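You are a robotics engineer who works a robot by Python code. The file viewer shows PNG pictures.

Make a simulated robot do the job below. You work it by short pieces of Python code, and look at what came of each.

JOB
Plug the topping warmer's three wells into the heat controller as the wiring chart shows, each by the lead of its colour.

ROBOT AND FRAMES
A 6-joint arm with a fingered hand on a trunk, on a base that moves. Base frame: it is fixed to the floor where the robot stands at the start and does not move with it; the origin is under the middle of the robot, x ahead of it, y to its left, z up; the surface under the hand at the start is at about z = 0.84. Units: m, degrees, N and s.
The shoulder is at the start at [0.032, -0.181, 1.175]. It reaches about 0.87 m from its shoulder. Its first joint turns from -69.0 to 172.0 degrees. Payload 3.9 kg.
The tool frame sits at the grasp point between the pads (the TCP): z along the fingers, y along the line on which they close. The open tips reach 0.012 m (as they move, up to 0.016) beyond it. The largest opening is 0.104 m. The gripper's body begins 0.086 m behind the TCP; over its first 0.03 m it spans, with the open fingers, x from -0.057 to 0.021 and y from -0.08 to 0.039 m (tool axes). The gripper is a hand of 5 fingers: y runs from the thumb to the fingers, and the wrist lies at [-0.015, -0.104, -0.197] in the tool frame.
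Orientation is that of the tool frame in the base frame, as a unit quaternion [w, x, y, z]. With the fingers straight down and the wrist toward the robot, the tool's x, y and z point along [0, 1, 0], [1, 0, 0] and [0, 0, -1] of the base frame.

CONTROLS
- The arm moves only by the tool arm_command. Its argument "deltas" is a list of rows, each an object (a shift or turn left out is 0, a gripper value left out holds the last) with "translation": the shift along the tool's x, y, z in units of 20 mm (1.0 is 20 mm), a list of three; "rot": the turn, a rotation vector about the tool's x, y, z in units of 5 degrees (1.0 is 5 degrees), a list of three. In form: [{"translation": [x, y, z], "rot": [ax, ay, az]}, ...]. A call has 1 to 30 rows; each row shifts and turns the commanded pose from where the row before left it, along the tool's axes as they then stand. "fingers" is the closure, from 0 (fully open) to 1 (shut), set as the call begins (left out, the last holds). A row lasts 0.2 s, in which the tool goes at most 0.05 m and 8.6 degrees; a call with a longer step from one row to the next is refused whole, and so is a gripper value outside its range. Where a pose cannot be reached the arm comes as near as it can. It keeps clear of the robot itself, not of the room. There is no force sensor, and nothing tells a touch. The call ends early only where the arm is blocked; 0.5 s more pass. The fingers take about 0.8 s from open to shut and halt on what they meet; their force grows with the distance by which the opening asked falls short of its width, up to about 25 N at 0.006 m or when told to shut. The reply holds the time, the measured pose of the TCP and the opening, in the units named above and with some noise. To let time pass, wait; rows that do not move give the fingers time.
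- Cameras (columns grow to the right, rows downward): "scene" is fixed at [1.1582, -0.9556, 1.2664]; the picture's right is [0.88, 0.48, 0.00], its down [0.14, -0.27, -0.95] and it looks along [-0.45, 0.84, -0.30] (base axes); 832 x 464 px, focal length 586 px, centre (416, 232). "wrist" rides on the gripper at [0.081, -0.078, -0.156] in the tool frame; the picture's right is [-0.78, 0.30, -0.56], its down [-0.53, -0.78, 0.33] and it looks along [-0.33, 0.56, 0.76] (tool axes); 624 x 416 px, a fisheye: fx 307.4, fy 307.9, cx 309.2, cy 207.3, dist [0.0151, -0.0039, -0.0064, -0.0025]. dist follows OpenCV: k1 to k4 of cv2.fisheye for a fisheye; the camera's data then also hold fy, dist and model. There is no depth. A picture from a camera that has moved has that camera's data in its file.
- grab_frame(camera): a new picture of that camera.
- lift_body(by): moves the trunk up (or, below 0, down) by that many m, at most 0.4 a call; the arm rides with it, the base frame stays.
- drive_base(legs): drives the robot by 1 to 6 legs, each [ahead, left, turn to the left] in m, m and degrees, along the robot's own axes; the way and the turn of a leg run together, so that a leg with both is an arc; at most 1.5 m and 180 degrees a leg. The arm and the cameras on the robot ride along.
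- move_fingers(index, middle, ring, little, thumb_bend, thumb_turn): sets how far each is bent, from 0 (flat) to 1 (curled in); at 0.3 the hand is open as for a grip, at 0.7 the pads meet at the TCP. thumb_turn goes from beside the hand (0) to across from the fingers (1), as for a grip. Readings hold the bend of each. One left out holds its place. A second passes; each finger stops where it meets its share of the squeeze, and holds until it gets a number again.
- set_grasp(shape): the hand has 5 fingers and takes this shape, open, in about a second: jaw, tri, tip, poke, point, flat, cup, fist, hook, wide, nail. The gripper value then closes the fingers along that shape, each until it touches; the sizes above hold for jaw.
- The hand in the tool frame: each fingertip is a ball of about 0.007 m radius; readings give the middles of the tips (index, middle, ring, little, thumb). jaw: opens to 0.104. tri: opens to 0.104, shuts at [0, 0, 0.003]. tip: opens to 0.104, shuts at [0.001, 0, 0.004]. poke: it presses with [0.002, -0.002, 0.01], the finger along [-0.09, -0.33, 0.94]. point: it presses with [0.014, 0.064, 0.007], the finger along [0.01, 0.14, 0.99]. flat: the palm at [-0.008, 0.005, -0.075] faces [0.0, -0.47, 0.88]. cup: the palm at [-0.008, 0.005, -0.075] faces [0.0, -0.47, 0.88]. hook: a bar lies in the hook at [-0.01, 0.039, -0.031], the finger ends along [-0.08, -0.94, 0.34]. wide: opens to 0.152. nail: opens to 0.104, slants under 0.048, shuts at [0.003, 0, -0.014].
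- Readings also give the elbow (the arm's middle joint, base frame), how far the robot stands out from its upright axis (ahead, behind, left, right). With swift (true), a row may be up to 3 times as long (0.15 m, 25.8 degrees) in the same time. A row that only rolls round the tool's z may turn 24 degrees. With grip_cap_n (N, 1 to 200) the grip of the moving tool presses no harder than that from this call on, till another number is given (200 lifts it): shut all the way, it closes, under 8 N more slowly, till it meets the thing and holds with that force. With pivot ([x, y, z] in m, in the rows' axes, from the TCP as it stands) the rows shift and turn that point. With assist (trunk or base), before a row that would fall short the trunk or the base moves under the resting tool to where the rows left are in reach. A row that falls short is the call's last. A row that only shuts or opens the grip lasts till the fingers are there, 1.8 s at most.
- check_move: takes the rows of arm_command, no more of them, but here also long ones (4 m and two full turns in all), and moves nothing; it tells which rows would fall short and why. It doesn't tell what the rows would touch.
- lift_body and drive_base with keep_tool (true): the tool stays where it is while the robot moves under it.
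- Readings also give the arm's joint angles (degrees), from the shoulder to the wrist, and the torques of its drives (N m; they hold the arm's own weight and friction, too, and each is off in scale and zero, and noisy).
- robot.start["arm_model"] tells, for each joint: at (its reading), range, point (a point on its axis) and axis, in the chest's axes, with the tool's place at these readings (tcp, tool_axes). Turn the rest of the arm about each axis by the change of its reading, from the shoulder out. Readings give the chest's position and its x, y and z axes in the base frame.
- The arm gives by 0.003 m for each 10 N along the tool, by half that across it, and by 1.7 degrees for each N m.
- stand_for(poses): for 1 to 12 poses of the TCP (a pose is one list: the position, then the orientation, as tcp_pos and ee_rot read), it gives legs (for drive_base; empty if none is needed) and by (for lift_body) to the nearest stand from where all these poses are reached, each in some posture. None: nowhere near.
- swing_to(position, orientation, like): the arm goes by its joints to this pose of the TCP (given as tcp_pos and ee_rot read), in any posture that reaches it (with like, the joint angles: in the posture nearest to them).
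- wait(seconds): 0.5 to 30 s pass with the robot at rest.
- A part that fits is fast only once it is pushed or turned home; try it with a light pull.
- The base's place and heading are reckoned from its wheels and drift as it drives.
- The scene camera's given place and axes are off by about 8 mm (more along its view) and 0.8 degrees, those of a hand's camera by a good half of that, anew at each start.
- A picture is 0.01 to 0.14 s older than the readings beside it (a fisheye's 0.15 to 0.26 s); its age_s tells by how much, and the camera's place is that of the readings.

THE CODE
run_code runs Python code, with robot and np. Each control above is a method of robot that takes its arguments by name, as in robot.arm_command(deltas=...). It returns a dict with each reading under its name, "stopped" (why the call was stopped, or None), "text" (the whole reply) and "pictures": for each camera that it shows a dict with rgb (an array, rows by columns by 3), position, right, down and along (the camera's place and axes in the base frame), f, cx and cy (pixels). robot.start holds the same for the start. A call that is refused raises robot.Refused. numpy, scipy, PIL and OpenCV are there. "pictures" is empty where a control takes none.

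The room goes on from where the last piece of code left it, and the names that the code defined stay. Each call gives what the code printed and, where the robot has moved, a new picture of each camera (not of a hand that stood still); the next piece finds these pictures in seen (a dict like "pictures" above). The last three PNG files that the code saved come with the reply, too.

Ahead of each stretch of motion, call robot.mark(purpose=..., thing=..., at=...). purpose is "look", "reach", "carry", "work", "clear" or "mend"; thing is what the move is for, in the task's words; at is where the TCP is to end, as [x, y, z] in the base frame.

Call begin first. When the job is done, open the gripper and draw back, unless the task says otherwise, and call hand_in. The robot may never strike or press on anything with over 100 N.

Request:
begin()

```text
The code runs in /workdir/runs/start0.
time_s: 0.0
tcp_pos: [0.5054, -0.057, 0.979]
ee_rot: [-0.001, 0.707, 0.707, -0.001]
opening: 0.1035
shape: jaw
bend: [0.3, 0.3, 0.3, 0.3, 0.3, 0.97]
fingertips: [[0.0063, 0.0587, 0.0036], [-0.0103, 0.059, 0.0044], [-0.0281, 0.0593, -0.0003], [-0.0429, 0.0573, -0.0188], [-0.0002, -0.0586, 0.0029]]
joint angles: [36.8, -14.7, 0.0, 121.2, 163.7, 115.2, 171.6]
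joint torques: [13.59, -3.49, 0.63, 4.08, 0.56, -0.74, 0.06]
elbow: [0.2259, -0.0989, 0.9195]
trunk travel left (down, up): [-0.281, 0.176]
robot x, y, heading: [0.0019, 0.0017, -0.1]
stands out: [0.582, 0.284, 0.284, 0.284]
chest position: [-0.0063, -0.0017, 1.1772]
chest axes: [[0.9965, 0.0001, -0.0838], [0.0, 1.0, 0.0013], [0.0838, -0.0013, 0.9965]]
at 0 s; pictures: scene, wrist
```

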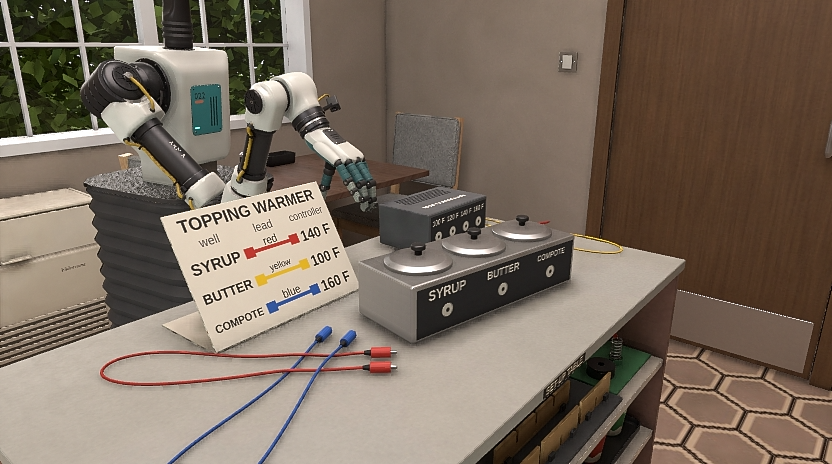

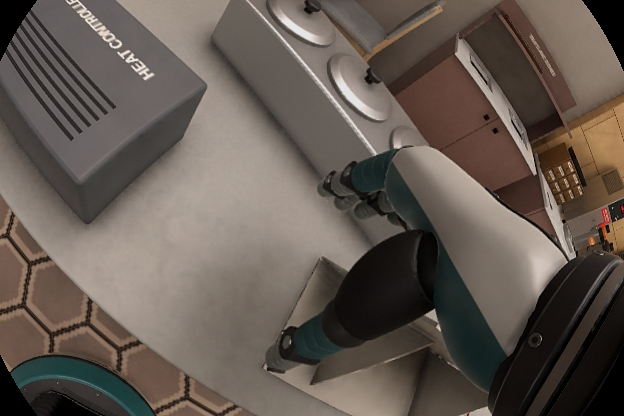

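```python
import numpy as np, cv2
from PIL import Image
print(robot.start.keys())
for k,v in robot.start.items():
    if k not in('pictures',): print(k, v)
for c,p in robot.start['pictures'].items():
    print(c,{k:v for k,v in p.items() if k!='rgb'})
im=robot.start['pictures']['scene']['rgb']
Image.fromarray(im).resize((1664,928),Image.LANCZOS).save('s0.png')
Image.fromarray(im[170:350,340:660]).resize((1600,900),Image.LANCZOS).save('s0c.png')
```

```text
dict_keys(['stopped', 'text', 'time_s', 'tcp_pos', 'ee_rot', 'opening', 'shape', 'bend', 'fingertips', 'joint angles', 'joint torques', 'elbow', 'trunk travel left (down, up)', 'robot x, y, heading', 'stands out', 'chest position', 'chest axes', 'pictures', 'arm_model'])
stopped None
text time_s: 0.0
tcp_pos: [0.5054, -0.057, 0.979]
ee_rot: [-0.001, 0.707, 0.707, -0.001]
opening: 0.1035
shape: jaw
bend: [0.3, 0.3, 0.3, 0.3, 0.3, 0.97]
fingertips: [[0.0063, 0.0587, 0.0036], [-0.0103, 0.059, 0.0044], [-0.0281, 0.0593, -0.0003], [-0.0429, 0.0573, -0.0188], [-0.0002, -0.0586, 0.0029]]
joint angles: [36.8, -14.7, 0.0, 121.2, 163.7, 115.2, 171.6]
joint torques: [13.59, -3.49, 0.63, 4.08, 0.56, -0.74, 0.06]
elbow: [0.2259, -0.0989, 0.9195]
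trunk travel left (down, up): [-0.281, 0.176]
robot x, y, heading: [0.0019, 0.0017, -0.1]
stands out: [0.582, 0.284, 0.284, 0.284]
chest position: [-0.0063, -0.0017, 1.1772]
chest axes: [[0.9965, 0.0001, -0.0838], [0.0, 1.0, 0.0013], [0.0838, -0.0013, 0.9965]]
time_s 0.0
tcp_pos [0.5054, -0.057, 0.979]
ee_rot [-0.001, 0.707, 0.707, -0.001]
opening 0.1035
shape jaw
bend [0.3, 0.3, 0.3, 0.3, 0.3, 0.97]
fingertips [[0.0063, 0.0587, 0.0036], [-0.0103, 0.059, 0.0044], [-0.0281, 0.0593, -0.0003], [-0.0429, 0.0573, -0.0188], [-0.0002, -0.0586, 0.0029]]
joint angles [36.8, -14.7, 0.0, 121.2, 163.7, 115.2, 171.6]
joint torques [13.59, -3.49, 0.63, 4.08, 0.56, -0.74, 0.06]
elbow [0.2259, -0.0989, 0.9195]
trunk travel left (down, up) [-0.281, 0.176]
robot x, y, heading [0.0019, 0.0017, -0.1]
stands out [0.582, 0.284, 0.284, 0.284]
chest position [-0.0063, -0.0017, 1.1772]
chest axes [[0.9965, 0.0001, -0.0838], [0.0, 1.0, 0.0013], [0.0838, -0.0013, 0.9965]]
arm_model {'at': [36.85, -14.73, 0.0, 121.19, 163.7, 115.21, 171.61], 'range': [[-66.0, 170.0], [-23.0, 147.0], [0.0, 0.0], [2.0, 144.0], [-164.0, 164.0], [-115.0, 115.0], [-172.0, 172.0]], 'point': [[0.0381, -0.1101, 0.0011], [0.0381, -0.1798, 0.0012], [0.0958, -0.1546, -0.0756], [0.2543, -0.096, -0.2368], [0.3186, -0.1021, -0.1586], [0.4042, -0.068, 0.0358], [0.4409, -0.0681, -0.0052]], 'axis': [[-0.0001, -1.0, 0.0013], [-0.7993, -0.0007, -0.6009], [0.0, 0.0, 0.0], [0.1527, -0.9674, -0.202], [0.3828, -0.1306, 0.9146], [0.1092, 0.9894, 0.0956], [0.667, -0.0016, -0.745]], 'slides': [False, False, False, False, False, False, False], 'tcp': [0.5249, -0.0534, -0.152], 'tool_axes': [[0.0004, 1.0, -0.0018], [0.9964, -0.0003, 0.0843], [0.0843, -0.0018, -0.9964]]}
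scene {'position': array([ 1.1582, -0.9556,  1.2664]), 'right': array([0.8792, 0.4765, 0.    ]), 'down': array([ 0.1446, -0.2668, -0.9528]), 'along': array([-0.454 ,  0.8377, -0.3035]), 'f': 586.0, 'cx': 416.0, 'cy': 232.0, 'age_s': 0.05}
wrist {'position': array([0.4272, 0.0269, 1.1344]), 'right': array([ 0.2962, -0.7764,  0.5563]), 'down': array([-0.7773, -0.5345, -0.332 ]), 'along': array([ 0.555 , -0.3341, -0.7618]), 'f': 307.4, 'cx': 309.2, 'cy': 207.3, 'fy': 307.9, 'dist': array([ 0.0151, -0.0039, -0.0064, -0.0025]), 'model': 'fisheye', 'age_s': 0.205}
at 0 s; pictures: s0.png, s0c.png
```

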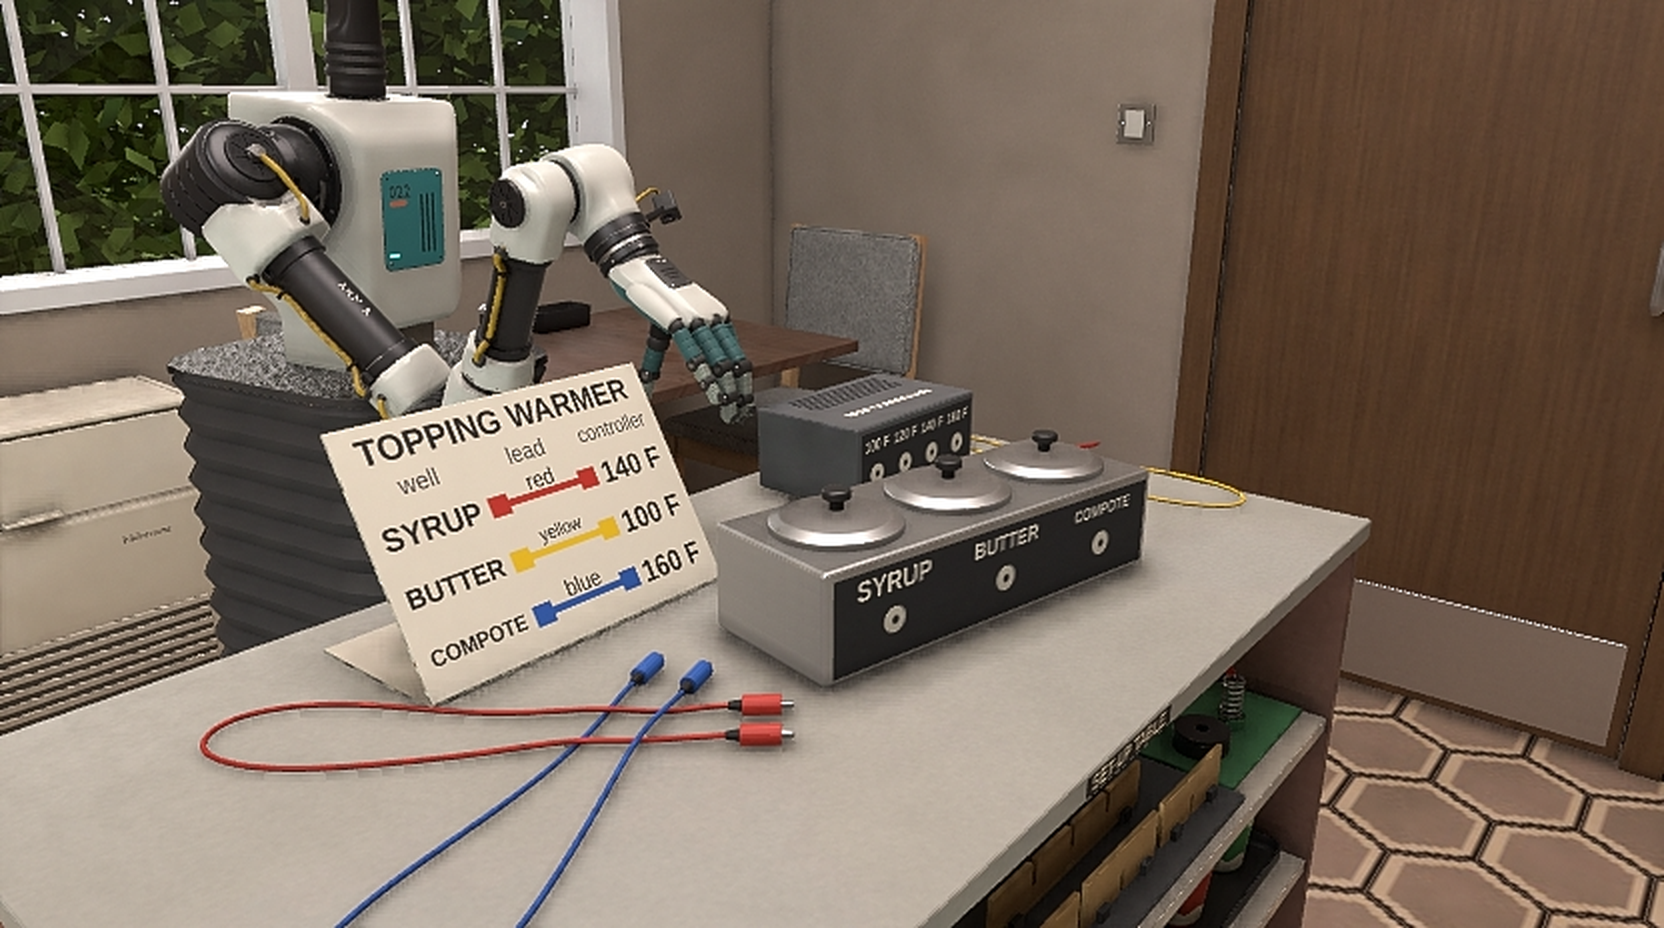

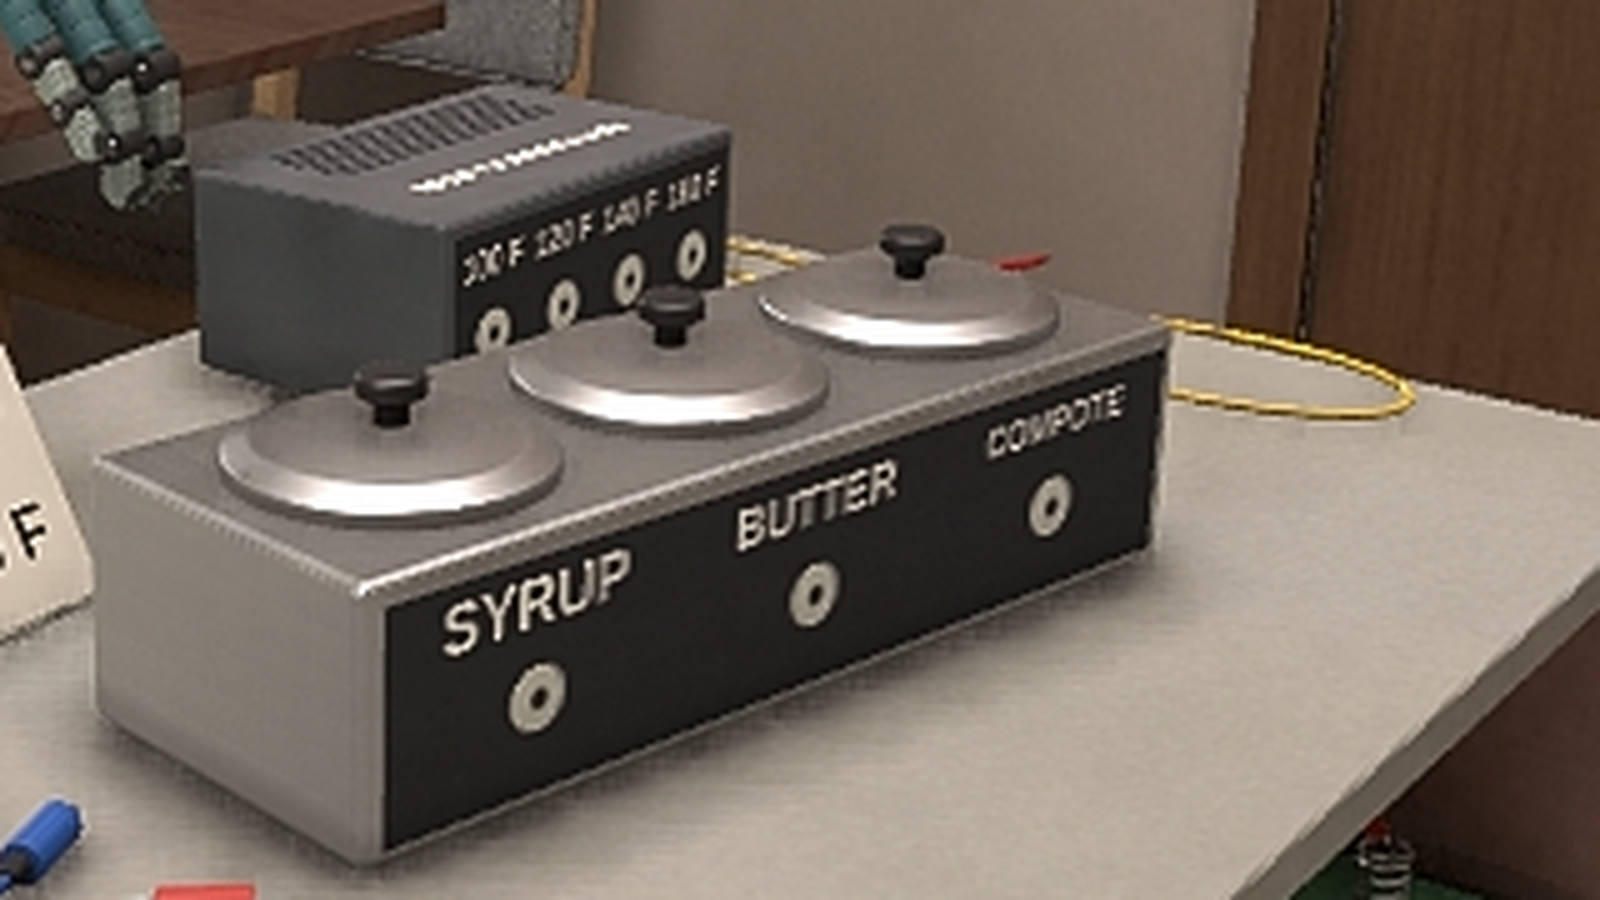

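```python
from scipy.spatial.transform import Rotation as Rot
def ray(p,u,v):
    if p.get('model')=='fisheye':
        K=np.array([[p['f'],0,p['cx']],[0,p['fy'],p['cy']],[0,0,1]])
        xd=(u-p['cx'])/p['f']; yd=(v-p['cy'])/p['fy']
        td=np.hypot(xd,yd); k=p['dist']; t=td
        for i in range(20):
            f=t*(1+k[0]*t**2+k[1]*t**4+k[2]*t**6+k[3]*t**8)-td
            df=1+3*k[0]*t**2+5*k[1]*t**4+7*k[2]*t**6+9*k[3]*t**8
            t-=f/df
        s=np.sin(t)/max(td,1e-9)
        d=xd*s*p['right']+yd*s*p['down']+np.cos(t)*p['along']
    else:
        d=(u-p['cx'])/p['f']*p['right']+(v-p['cy'])/p['f']*p['down']+p['along']
    return d/np.linalg.norm(d)
def proj(p,X):
    X=np.asarray(X,float)-p['position']
    x=X@p['right'];y=X@p['down'];z=X@p['along']
    if p.get('model')=='fisheye':
        r=np.hypot(x,y);t=np.arctan2(r,z);k=p['dist']
        td=t*(1+k[0]*t**2+k[1]*t**4+k[2]*t**6+k[3]*t**8)
        return np.stack([p['cx']+p['f']*td*x/r,p['cy']+p['fy']*td*y/r],-1)
    return np.stack([p['cx']+p['f']*x/z,p['cy']+p['f']*y/z],-1)
def onz(p,u,v,z=0.84):
    d=ray(p,u,v); return p['position']+d*(z-p['position'][2])/d[2]
def onplane(p,u,v,P0,n):
    d=ray(p,u,v); return p['position']+d*((np.array(P0)-p['position'])@n)/(d@n)
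def tri(obs):
    A=np.zeros((3,3));b=np.zeros(3)
    for p,u,v in obs:
        d=ray(p,u,v);M=np.eye(3)-np.outer(d,d);A+=M;b+=M@p['position']
    X=np.linalg.solve(A,b)
    return X,[np.round(proj(p,X)-np.array([u,v]),1) for p,u,v in obs]
np.set_printoptions(precision=4,suppress=True)
S0=robot.start['pictures']['scene'];W0=robot.start['pictures']['wrist']
pts={'warmer FL bot':(415,342),'warmer FR bot':(571,279),'warmer BL bot':(360,313),'ctrl BL bot':(380,242),
'table far corner':(685,260),'table front edge':(460,464),'table back edge':(0,367),'table back edge2':(376,238),'table end':(620,246),'table corner left':(0,447),
'chart FL':(218,352),'chart FR':(358,290),'chart BL':(163,325),
'red1':(381,354),'red2':(381,369),'blue1':(325,335),'blue2':(348,340),'redloop':(101,374),'yellow':(622,249)}
for k,(u,v) in pts.items(): print(k,onz(S0,u,v))
for k,(u,v) in {'ctrl BR bot':(88,222),'ctrl FR bot':(181,140),'warmer BL':(211,38),'chart':(322,258),'chart2':(263,368)}.items(): print('W',k,onz(W0,u,v))
# top-down map
def topdown(p,x0,x1,y0,y1,z=0.84,res=0.001):
    xs=np.arange(x1,x0,-res);ys=np.arange(y1,y0,-res)
    X,Y=np.meshgrid(xs,ys,indexing='ij')
    P=np.stack([X,Y,np.full_like(X,z)],-1)
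    uv=proj(p,P).astype(np.float32)
    out=cv2.remap(p['rgb'],uv[...,0],uv[...,1],cv2.INTER_CUBIC)
    out=np.ascontiguousarray(out)
    st=0.1 if res>0.0004 else 0.02
    for x in np.arange(np.ceil(x0/st)*st,x1,st):
        r=int(round((x1-x)/res)); cv2.line(out,(0,r),(12,r),(0,255,0),1); cv2.putText(out,'%.2f'%x,(14,r+4),0,0.4,(0,255,0),1)
    for y in np.arange(np.ceil(y0/st)*st,y1,st):
        c=int(round((y1-y)/res)); cv2.line(out,(c,0),(c,12),(0,255,0),1); cv2.putText(out,'%.2f'%y,(c-14,24),0,0.4,(0,255,0),1)
    return out
Image.fromarray(topdown(S0,0.2,1.1,-0.8,0.8)).save('td.png')
Image.fromarray(W0['rgb']).resize((1248,832),Image.LANCZOS).save('w0.png')
```

```text
warmer FL bot [ 0.7795 -0.2601  0.84  ]
warmer FR bot [0.9227 0.102  0.84  ]
warmer BL bot [ 0.6506 -0.2156  0.84  ]
ctrl BL bot [0.4841 0.1164 0.84  ]
table far corner [1.1051 0.3195 0.84  ]
table front edge [ 0.951  -0.4746  0.84  ]
table back edge [ 0.3064 -0.5985  0.84  ]
table back edge2 [0.4605 0.1367 0.84  ]
table end [0.9694 0.3477 0.84  ]
table corner left [ 0.4889 -0.6934  0.84  ]
chart FL [ 0.5412 -0.4236  0.84  ]
chart FR [ 0.5936 -0.1365  0.84  ]
chart BL [ 0.398  -0.4027  0.84  ]
red1 [ 0.7534 -0.3152  0.84  ]
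red2 [ 0.7752 -0.3504  0.84  ]
blue1 [ 0.6466 -0.3066  0.84  ]
blue2 [ 0.6871 -0.303   0.84  ]
redloop [ 0.4468 -0.5431  0.84  ]
yellow [0.977  0.3288 0.84  ]
W ctrl BR bot [0.486  0.0992 0.84  ]
W ctrl FR bot [0.618  0.0712 0.84  ]
W warmer BL [0.7927 0.1401 0.84  ]
W chart [ 0.5898 -0.1421  0.84  ]
W chart2 [ 0.4432 -0.1177  0.84  ]
at 0 s; pictures: td.png, w0.png
```

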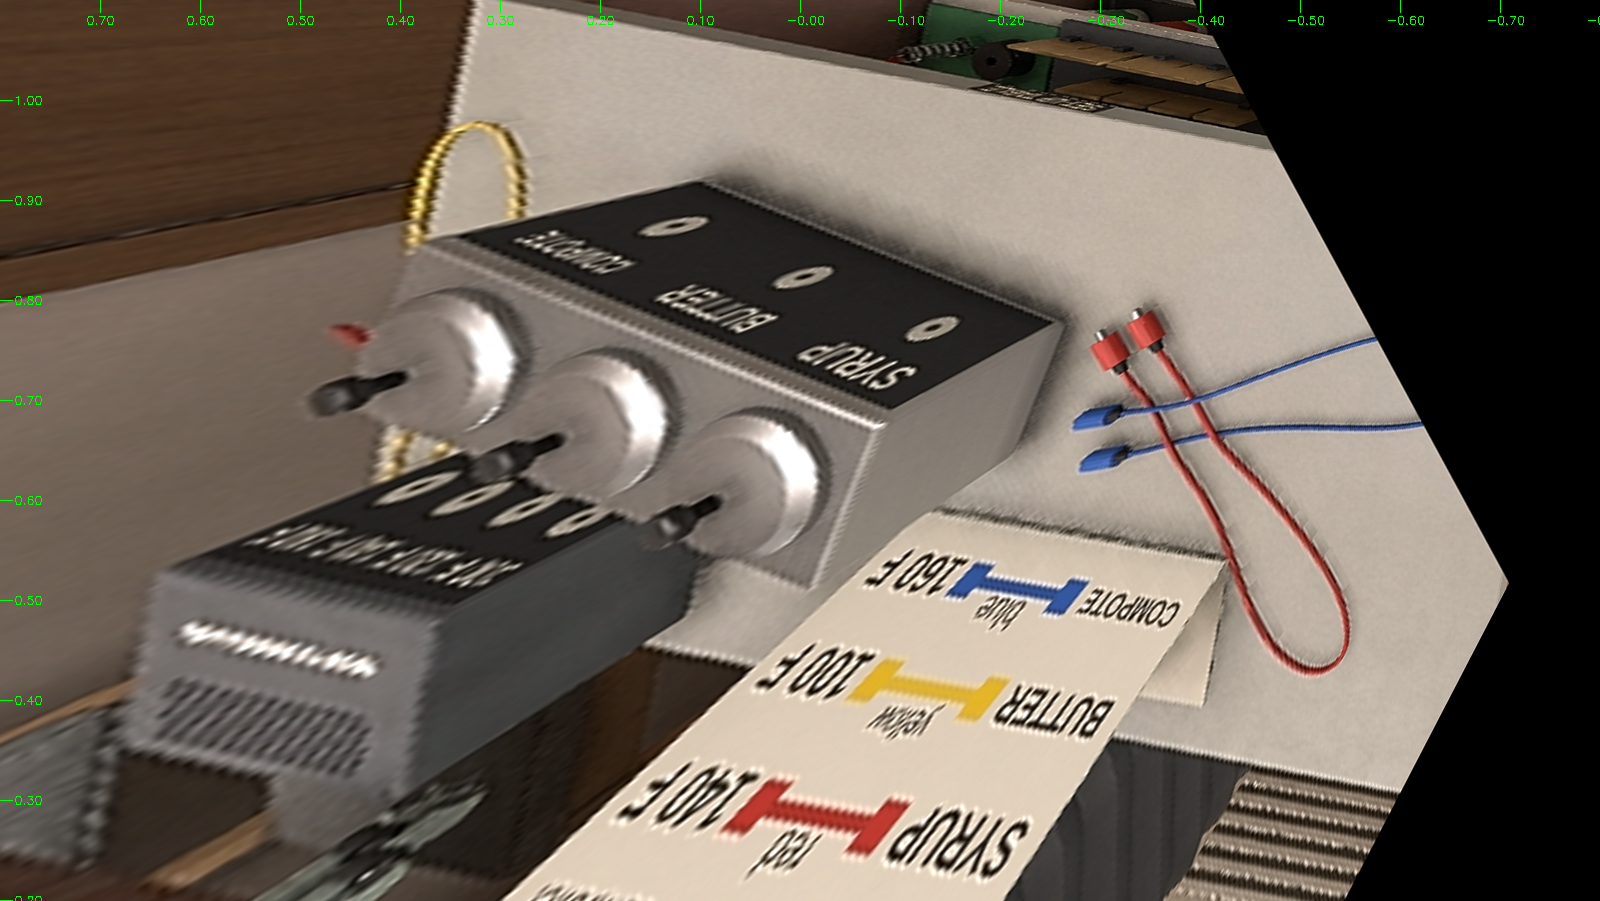

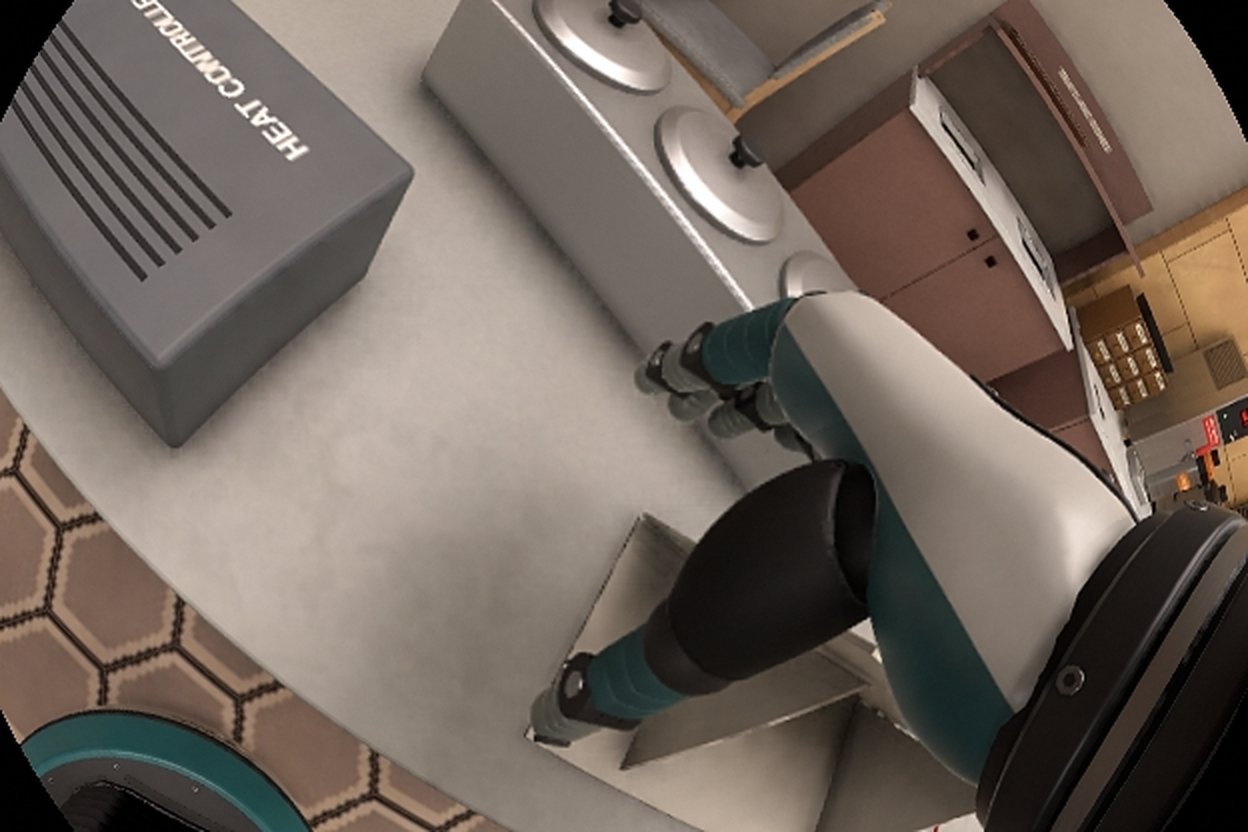

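```python
def grab(cam,n=1):
    ps=[robot.grab_frame(camera=cam) for i in range(n)]
    ps=[p['pictures'][cam] for p in ps]
    p=dict(ps[-1]); p['rgb']=np.clip(np.mean([q['rgb'].astype(float) for q in ps],0)+0.5,0,255).astype(np.uint8)
    for k in('position','right','down','along'): p[k]=np.mean([q[k] for q in ps],0)
    return p
r=robot.grab_frame(camera='scene'); print(r.keys()); print(r['text'])
SA=grab('scene',6); WA=grab('wrist',4)
def zoom(p,u0,v0,u1,v1,s,name=None,marks=(),gain=1.0,gamma=1.0):
    im=p['rgb'] if isinstance(p,dict) else p
    c=im[max(v0,0):v1,max(u0,0):u1]; u0=max(u0,0);v0=max(v0,0)
    c=(np.clip((c/255.)**gamma*gain,0,1)*255).astype(np.uint8)
    o=np.ascontiguousarray(cv2.resize(c,None,fx=s,fy=s,interpolation=cv2.INTER_CUBIC))
    st=10 if s>=5 else (20 if s>=3 else 50)
    for u in range((u0//st+1)*st,u1,st):
        x=int((u-u0+0.5)*s); cv2.line(o,(x,0),(x,8),(0,255,0),1); cv2.putText(o,str(u),(x-12,20),0,0.4,(0,255,0),1)
    for v in range((v0//st+1)*st,v1,st):
        y=int((v-v0+0.5)*s); cv2.line(o,(0,y),(8,y),(0,255,0),1); cv2.putText(o,str(v),(10,y+4),0,0.4,(0,255,0),1)
    for m in marks:
        x=int(round((m[0]-u0+0.5)*s));y=int(round((m[1]-v0+0.5)*s)); cv2.drawMarker(o,(x,y),(0,255,255),cv2.MARKER_CROSS,9,1)
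    if name: Image.fromarray(o).save(name)
    return o
zoom(SA,270,315,410,390,11,'a.png');zoom(SA,420,185,570,260,10,'b.png');zoom(SA,400,225,590,350,8,'c.png')
```

```text
dict_keys(['stopped', 'text', 'taken', 'pictures'])
taken
at 0 s; pictures: a.png, b.png, c.png
```

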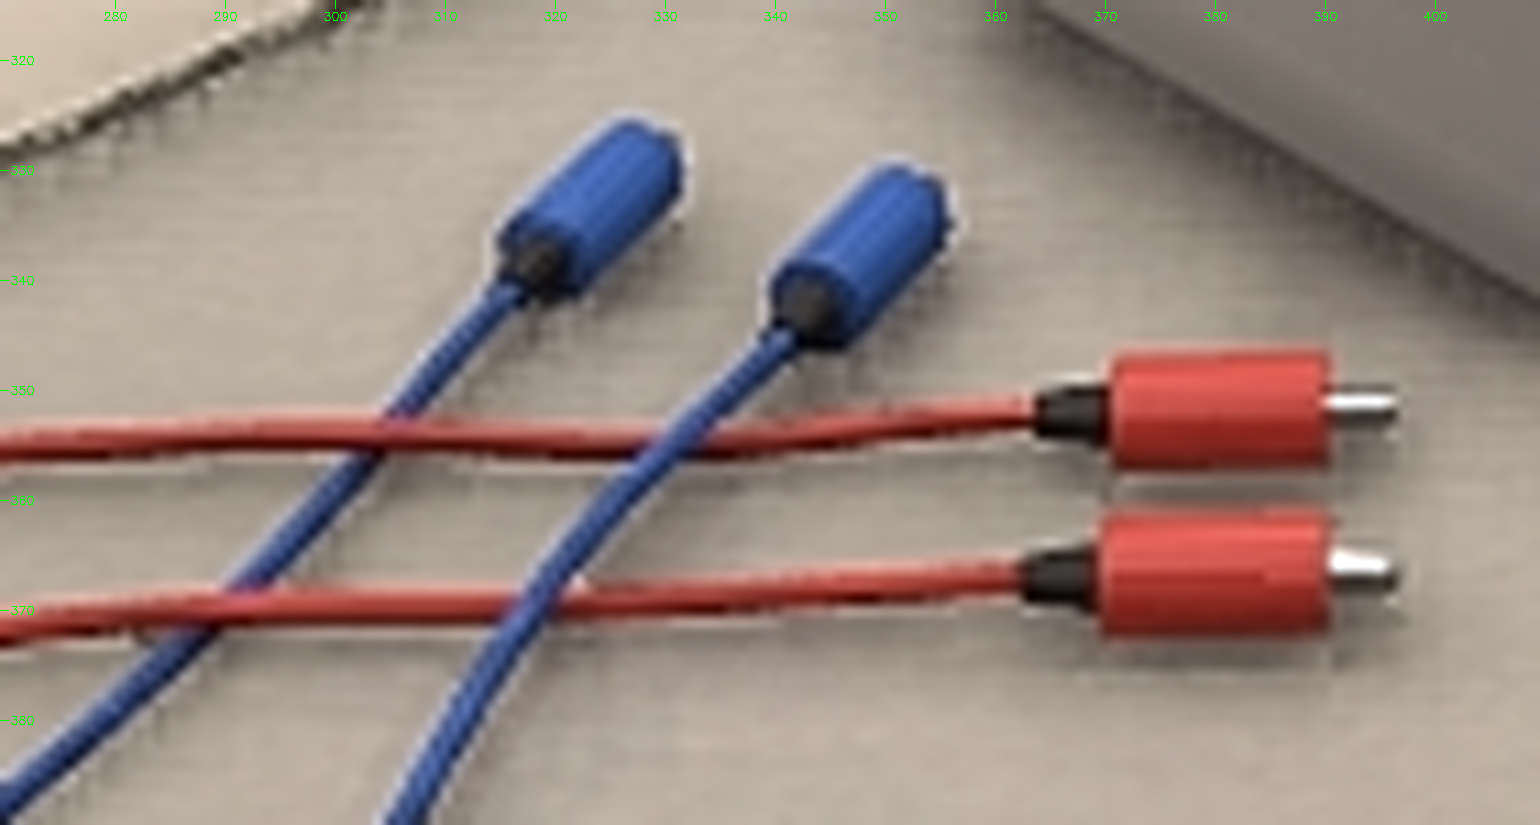

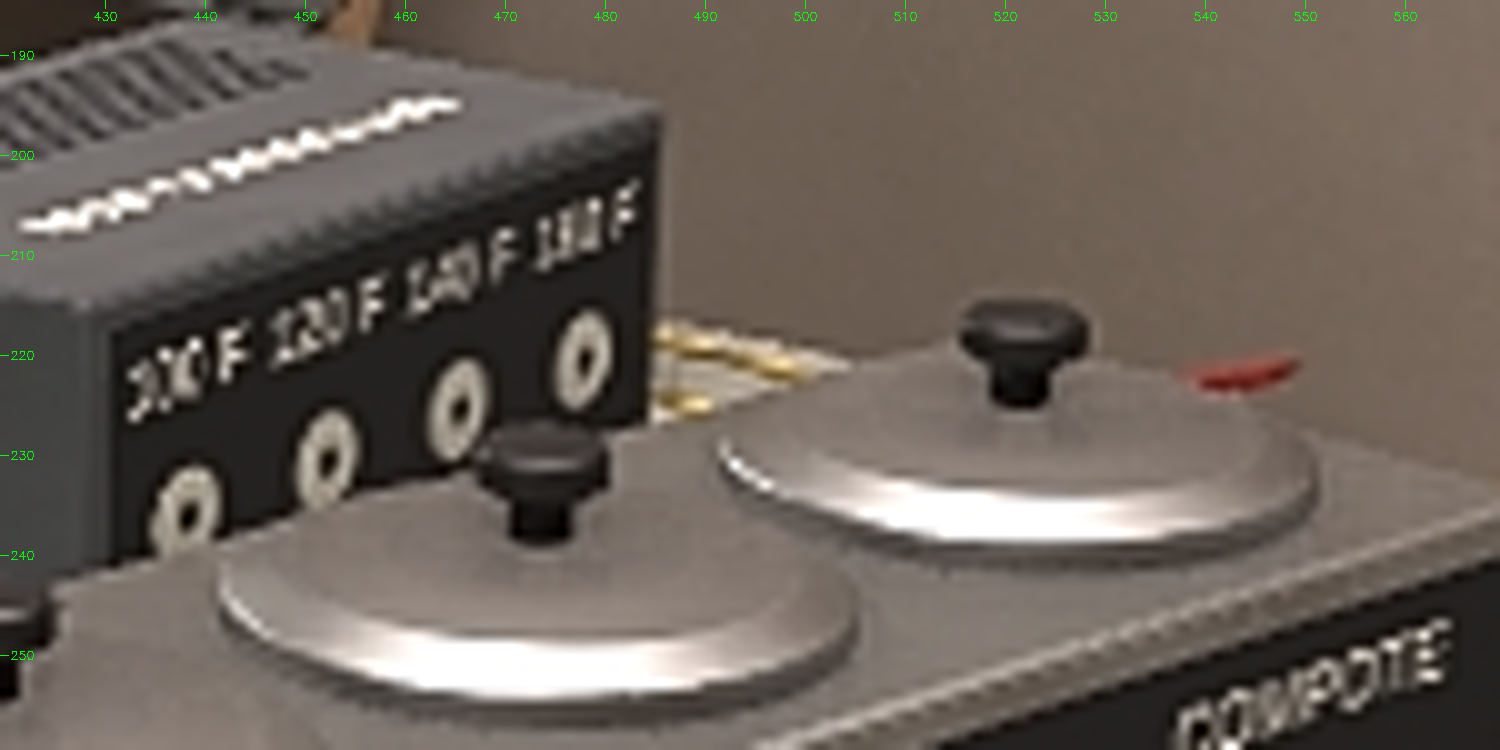

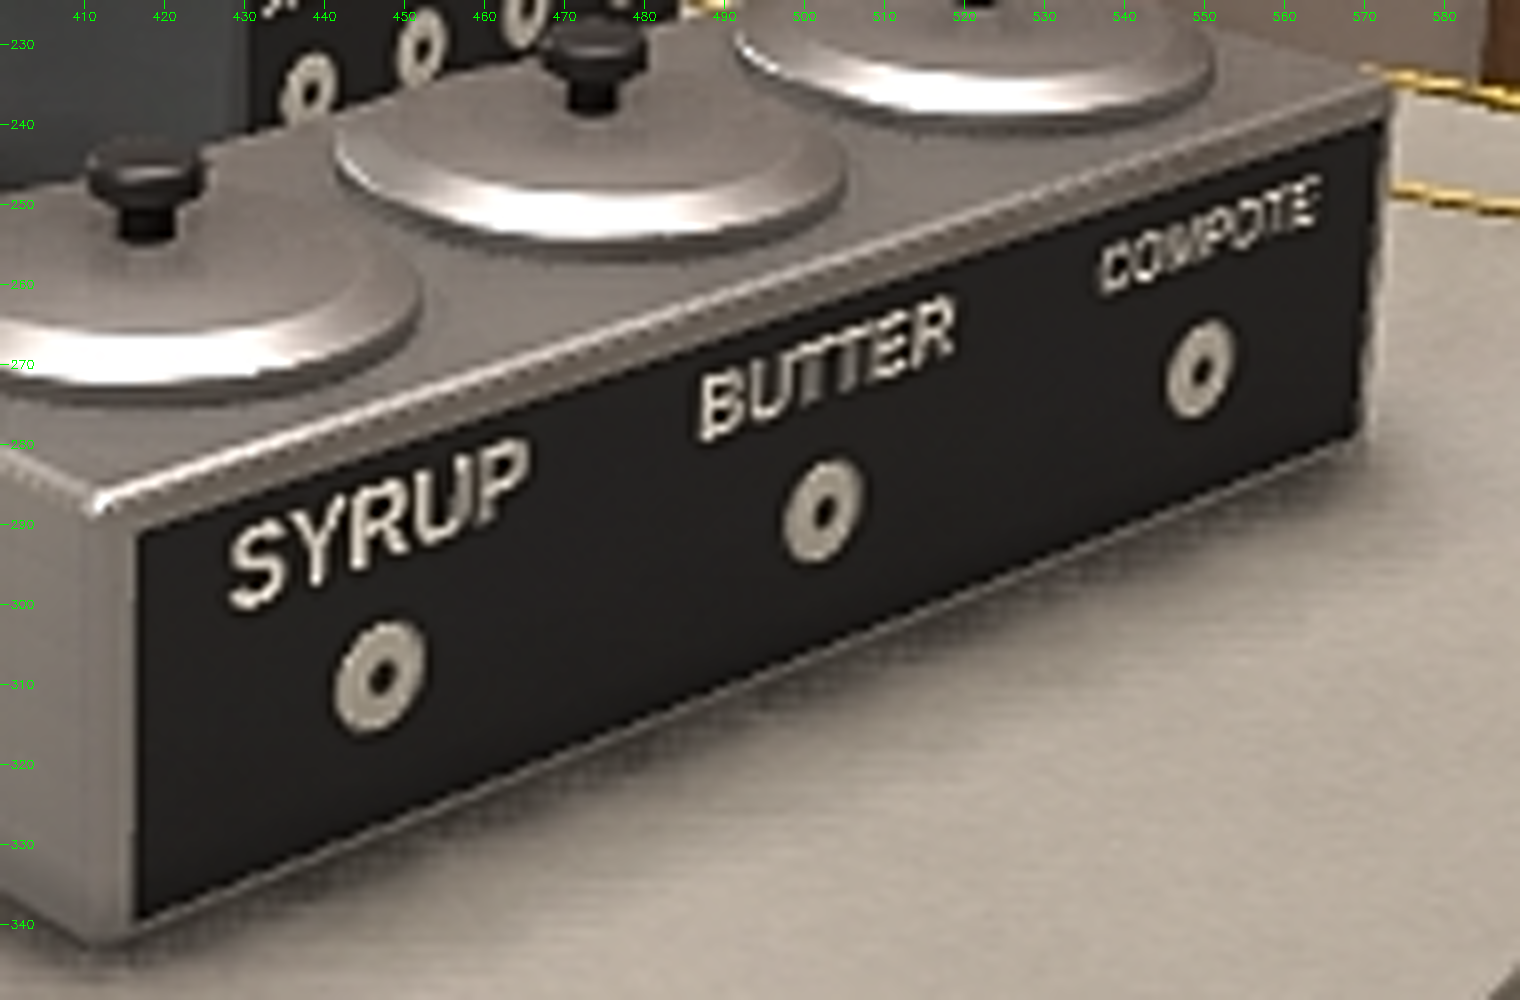

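```python
from scipy.optimize import least_squares
AM=robot.start['arm_model']
q0=np.radians(AM['at']);PT=np.array(AM['point']);AX=np.array(AM['axis']);JR=np.radians(AM['range'])
T0p=np.array(AM['tcp']);T0R=np.array(AM['tool_axes']).T
U,_,Vt=np.linalg.svd(T0R);T0R=U@Vt
IDX=[0,1,3,4,5,6]
def fk(q,full=False):
    R=np.eye(3);t=np.zeros(3);pts=[]
    for i in IDX:
        pts.append(R@PT[i]+t)
        a=AX[i]/np.linalg.norm(AX[i]);Ri=Rot.from_rotvec(a*(q[i]-q0[i])).as_matrix()
        t=R@(PT[i]-Ri@PT[i])+t;R=R@Ri
    if full: return R@T0p+t,R@T0R,np.array(pts)
    return R@T0p+t,R@T0R
def q2R(q): return Rot.from_quat([q[1],q[2],q[3],q[0]]).as_matrix()
def R2q(R):
    q=Rot.from_matrix(R).as_quat();return [q[3],q[0],q[1],q[2]]
def toolR(head,tilt=0,roll=0):
    # head: heading of the plug axis (tool x at tilt 0); tilt: lean of the hand back from the plug's tip; roll about the plug axis
    h=np.radians(head);x=np.array([np.cos(h),np.sin(h),0]);z=np.array([0,0,-1.]);y=np.cross(z,x)
    R=np.stack([x,y,z],1)
    return R@Rot.from_euler('x',roll,degrees=True).as_matrix()@Rot.from_euler('y',tilt,degrees=True).as_matrix()
print(toolR(0,20))
def ik(p,R,Cp,CR,qi):
    pl=CR.T@(np.array(p)-Cp);Rl=CR.T@R
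    def f(x):
        q=np.zeros(7);q[IDX]=x;a,b=fk(q)
        return np.r_[a-pl,0.2*Rot.from_matrix(b@Rl.T).as_rotvec()]
    lo=JR[IDX,0];hi=JR[IDX,1]
    s=least_squares(f,np.clip(qi[IDX],lo+1e-4,hi-1e-4),bounds=(lo,hi),max_nfev=60)
    q=np.zeros(7);q[IDX]=s.x
    return q,np.linalg.norm(s.fun)
rng=np.random.default_rng(0)
def ikall(p,R,Cp,CR,n=25):
    sols=[]
    for i in range(n):
        q,e=ik(p,R,Cp,CR,rng.uniform(JR[:,0],JR[:,1]+1e-9))
        if e<1e-4 and not any(np.abs(q-s).max()<0.03 for s in sols): sols.append(q)
    return sols
Cp0=np.array(robot.start['chest position']);CR0=np.array(robot.start['chest axes']).T
a,b,pts=fk(q0,True);print(CR0@a+Cp0,(CR0@pts.T).T+Cp0)
poses={'blue2':([0.683,-0.31,0.85],102),'compote':([0.92,0.03,0.888],158),'compote_pre':([1.0,0.0,0.9],158),'redA':([0.755,-0.325,0.85],28),'syrup':([0.82,-0.21,0.888],158),'140':([0.665,0.19,0.89],168),'yellow':([0.58,0.40,0.85],175)}
for k,(p,h) in poses.items():
    r=robot.stand_for(poses=[list(p)+R2q(toolR(h,10))]);print(k,r['text'])
r=robot.stand_for(poses=[list(p)+R2q(toolR(h,10)) for p,h in poses.values()]);print('all',r['text'])
```

```text
[[ 0.9397  0.      0.342 ]
 [ 0.     -1.      0.    ]
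 [ 0.342   0.     -0.9397]]
[ 0.504  -0.0548  0.9817] [[ 0.0318 -0.1118  1.175 ]
 [ 0.0318 -0.1815  1.175 ]
 [ 0.2273 -0.0974  0.9198]
 [ 0.2979 -0.1036  0.9923]
 [ 0.3995 -0.0697  1.1789]
 [ 0.4326 -0.0697  1.135 ]]
blue2 legs: [[0.075, -0.075, 0.0]]
by: 0.0
compote legs: [[0.9, 0.675, 0.0], [0.0, 0.0, -30.0]]
by: -0.1
compote_pre legs: [[0.975, 0.675, 0.0], [0.0, 0.0, -15.0]]
by: 0.0
redA legs: [[0.075, 0.0, 0.0]]
by: -0.2
syrup legs: [[0.075, -0.15, 0.0], [0.0, 0.0, 30.0]]
by: -0.2
140 legs: [[0.15, 0.225, 0.0]]
by: 0.0
yellow legs: [[0.15, 0.225, 0.0], [0.0, 0.0, 15.0]]
by: 0.0
all legs: None
by: None
at 0 s; pictures: scene, wrist
```

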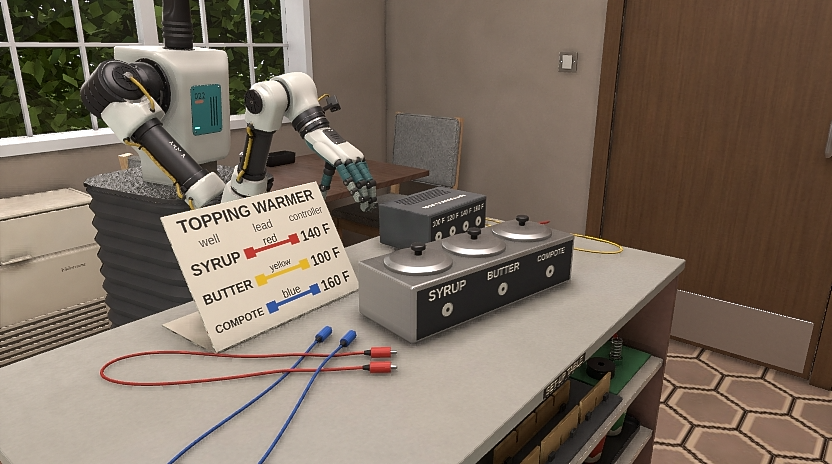

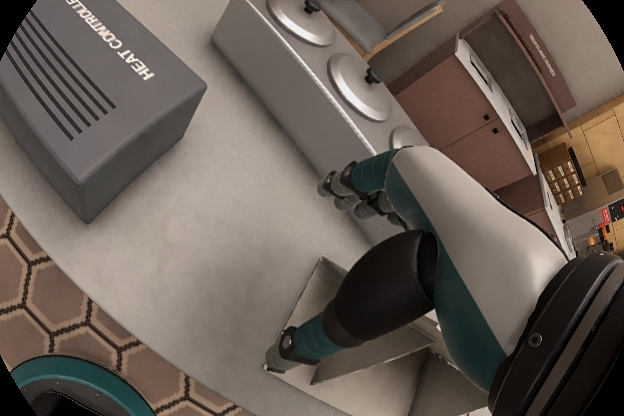

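```python
def persp(p,head,pitch,f=500,w=1200,h=800):
    hd=np.radians(head);pt=np.radians(pitch)
    al=np.array([np.cos(hd)*np.cos(pt),np.sin(hd)*np.cos(pt),np.sin(pt)]);rt=np.array([np.sin(hd),-np.cos(hd),0]);dn=np.cross(al,rt)
    u,v=np.meshgrid(np.arange(w),np.arange(h))
    D=((u-w/2)/f)[...,None]*rt+((v-h/2)/f)[...,None]*dn+al
    uv=proj(p,p['position']+D).astype(np.float32)
    out=cv2.remap(p['rgb'],uv[...,0],uv[...,1],cv2.INTER_CUBIC)
    return dict(rgb=out,position=p['position'],right=rt,down=dn,along=al,f=f,cx=w/2,cy=h/2)
V=persp(WA,-25,-15,600,1400,800);zoom(V,0,0,1400,800,1,'a.png')
print('scene cam in V',proj(V,SA['position']),proj(WA,SA['position']))
for k,(u,v) in {'door bot L':(675,342),'door bot R':(803,375),'wall':(830,380),'cab corner':(657,450),'floor':(830,460)}.items(): print(k,onz(SA,u,v,0))
for k,(u,v,z) in {'dining corner':(428,171,0.75),'dining edge':(375,182,0.75),'chair top R':(462,118,0.88),'chair top L':(395,113,0.88),'radiator':(90,190,0.7),'rad2':(0,198,0.7)}.items(): print(k,onz(SA,u,v,z))
for (u,v) in [(0,198),(50,254),(115,318),(175,366),(235,412)]: print(onz(WA,u,v))
Image.fromarray(topdown(SA,-1.0,2.0,-1.2,2.4,0,0.003)).save('td.png')
```

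```text
scene cam in V [1046.5355  157.7942] [625.1992 181.1784]
door bot L [1.0577 1.6652 0.    ]
door bot R [1.5408 1.6133 0.    ]
wall [1.6322 1.6207 0.    ]
cab corner [1.0839 0.8429 0.    ]
floor [1.5778 1.0552 0.    ]
dining corner [0.0182 1.2565 0.75  ]
dining edge [-0.0685  0.9666  0.75  ]
chair top R [-0.1929  2.0763  0.88  ]
chair top L [-0.6502  2.117   0.88  ]
radiator [-1.1378  0.4693  0.7   ]
rad2 [-1.3211  0.2194  0.7   ]
[0.4502 0.1924 0.84  ]
[0.4403 0.1141 0.84  ]
[0.4247 0.0331 0.84  ]
[ 0.4109 -0.0342  0.84  ]
[ 0.3899 -0.1059  0.84  ]
at 0 s; pictures: a.png, td.png
```

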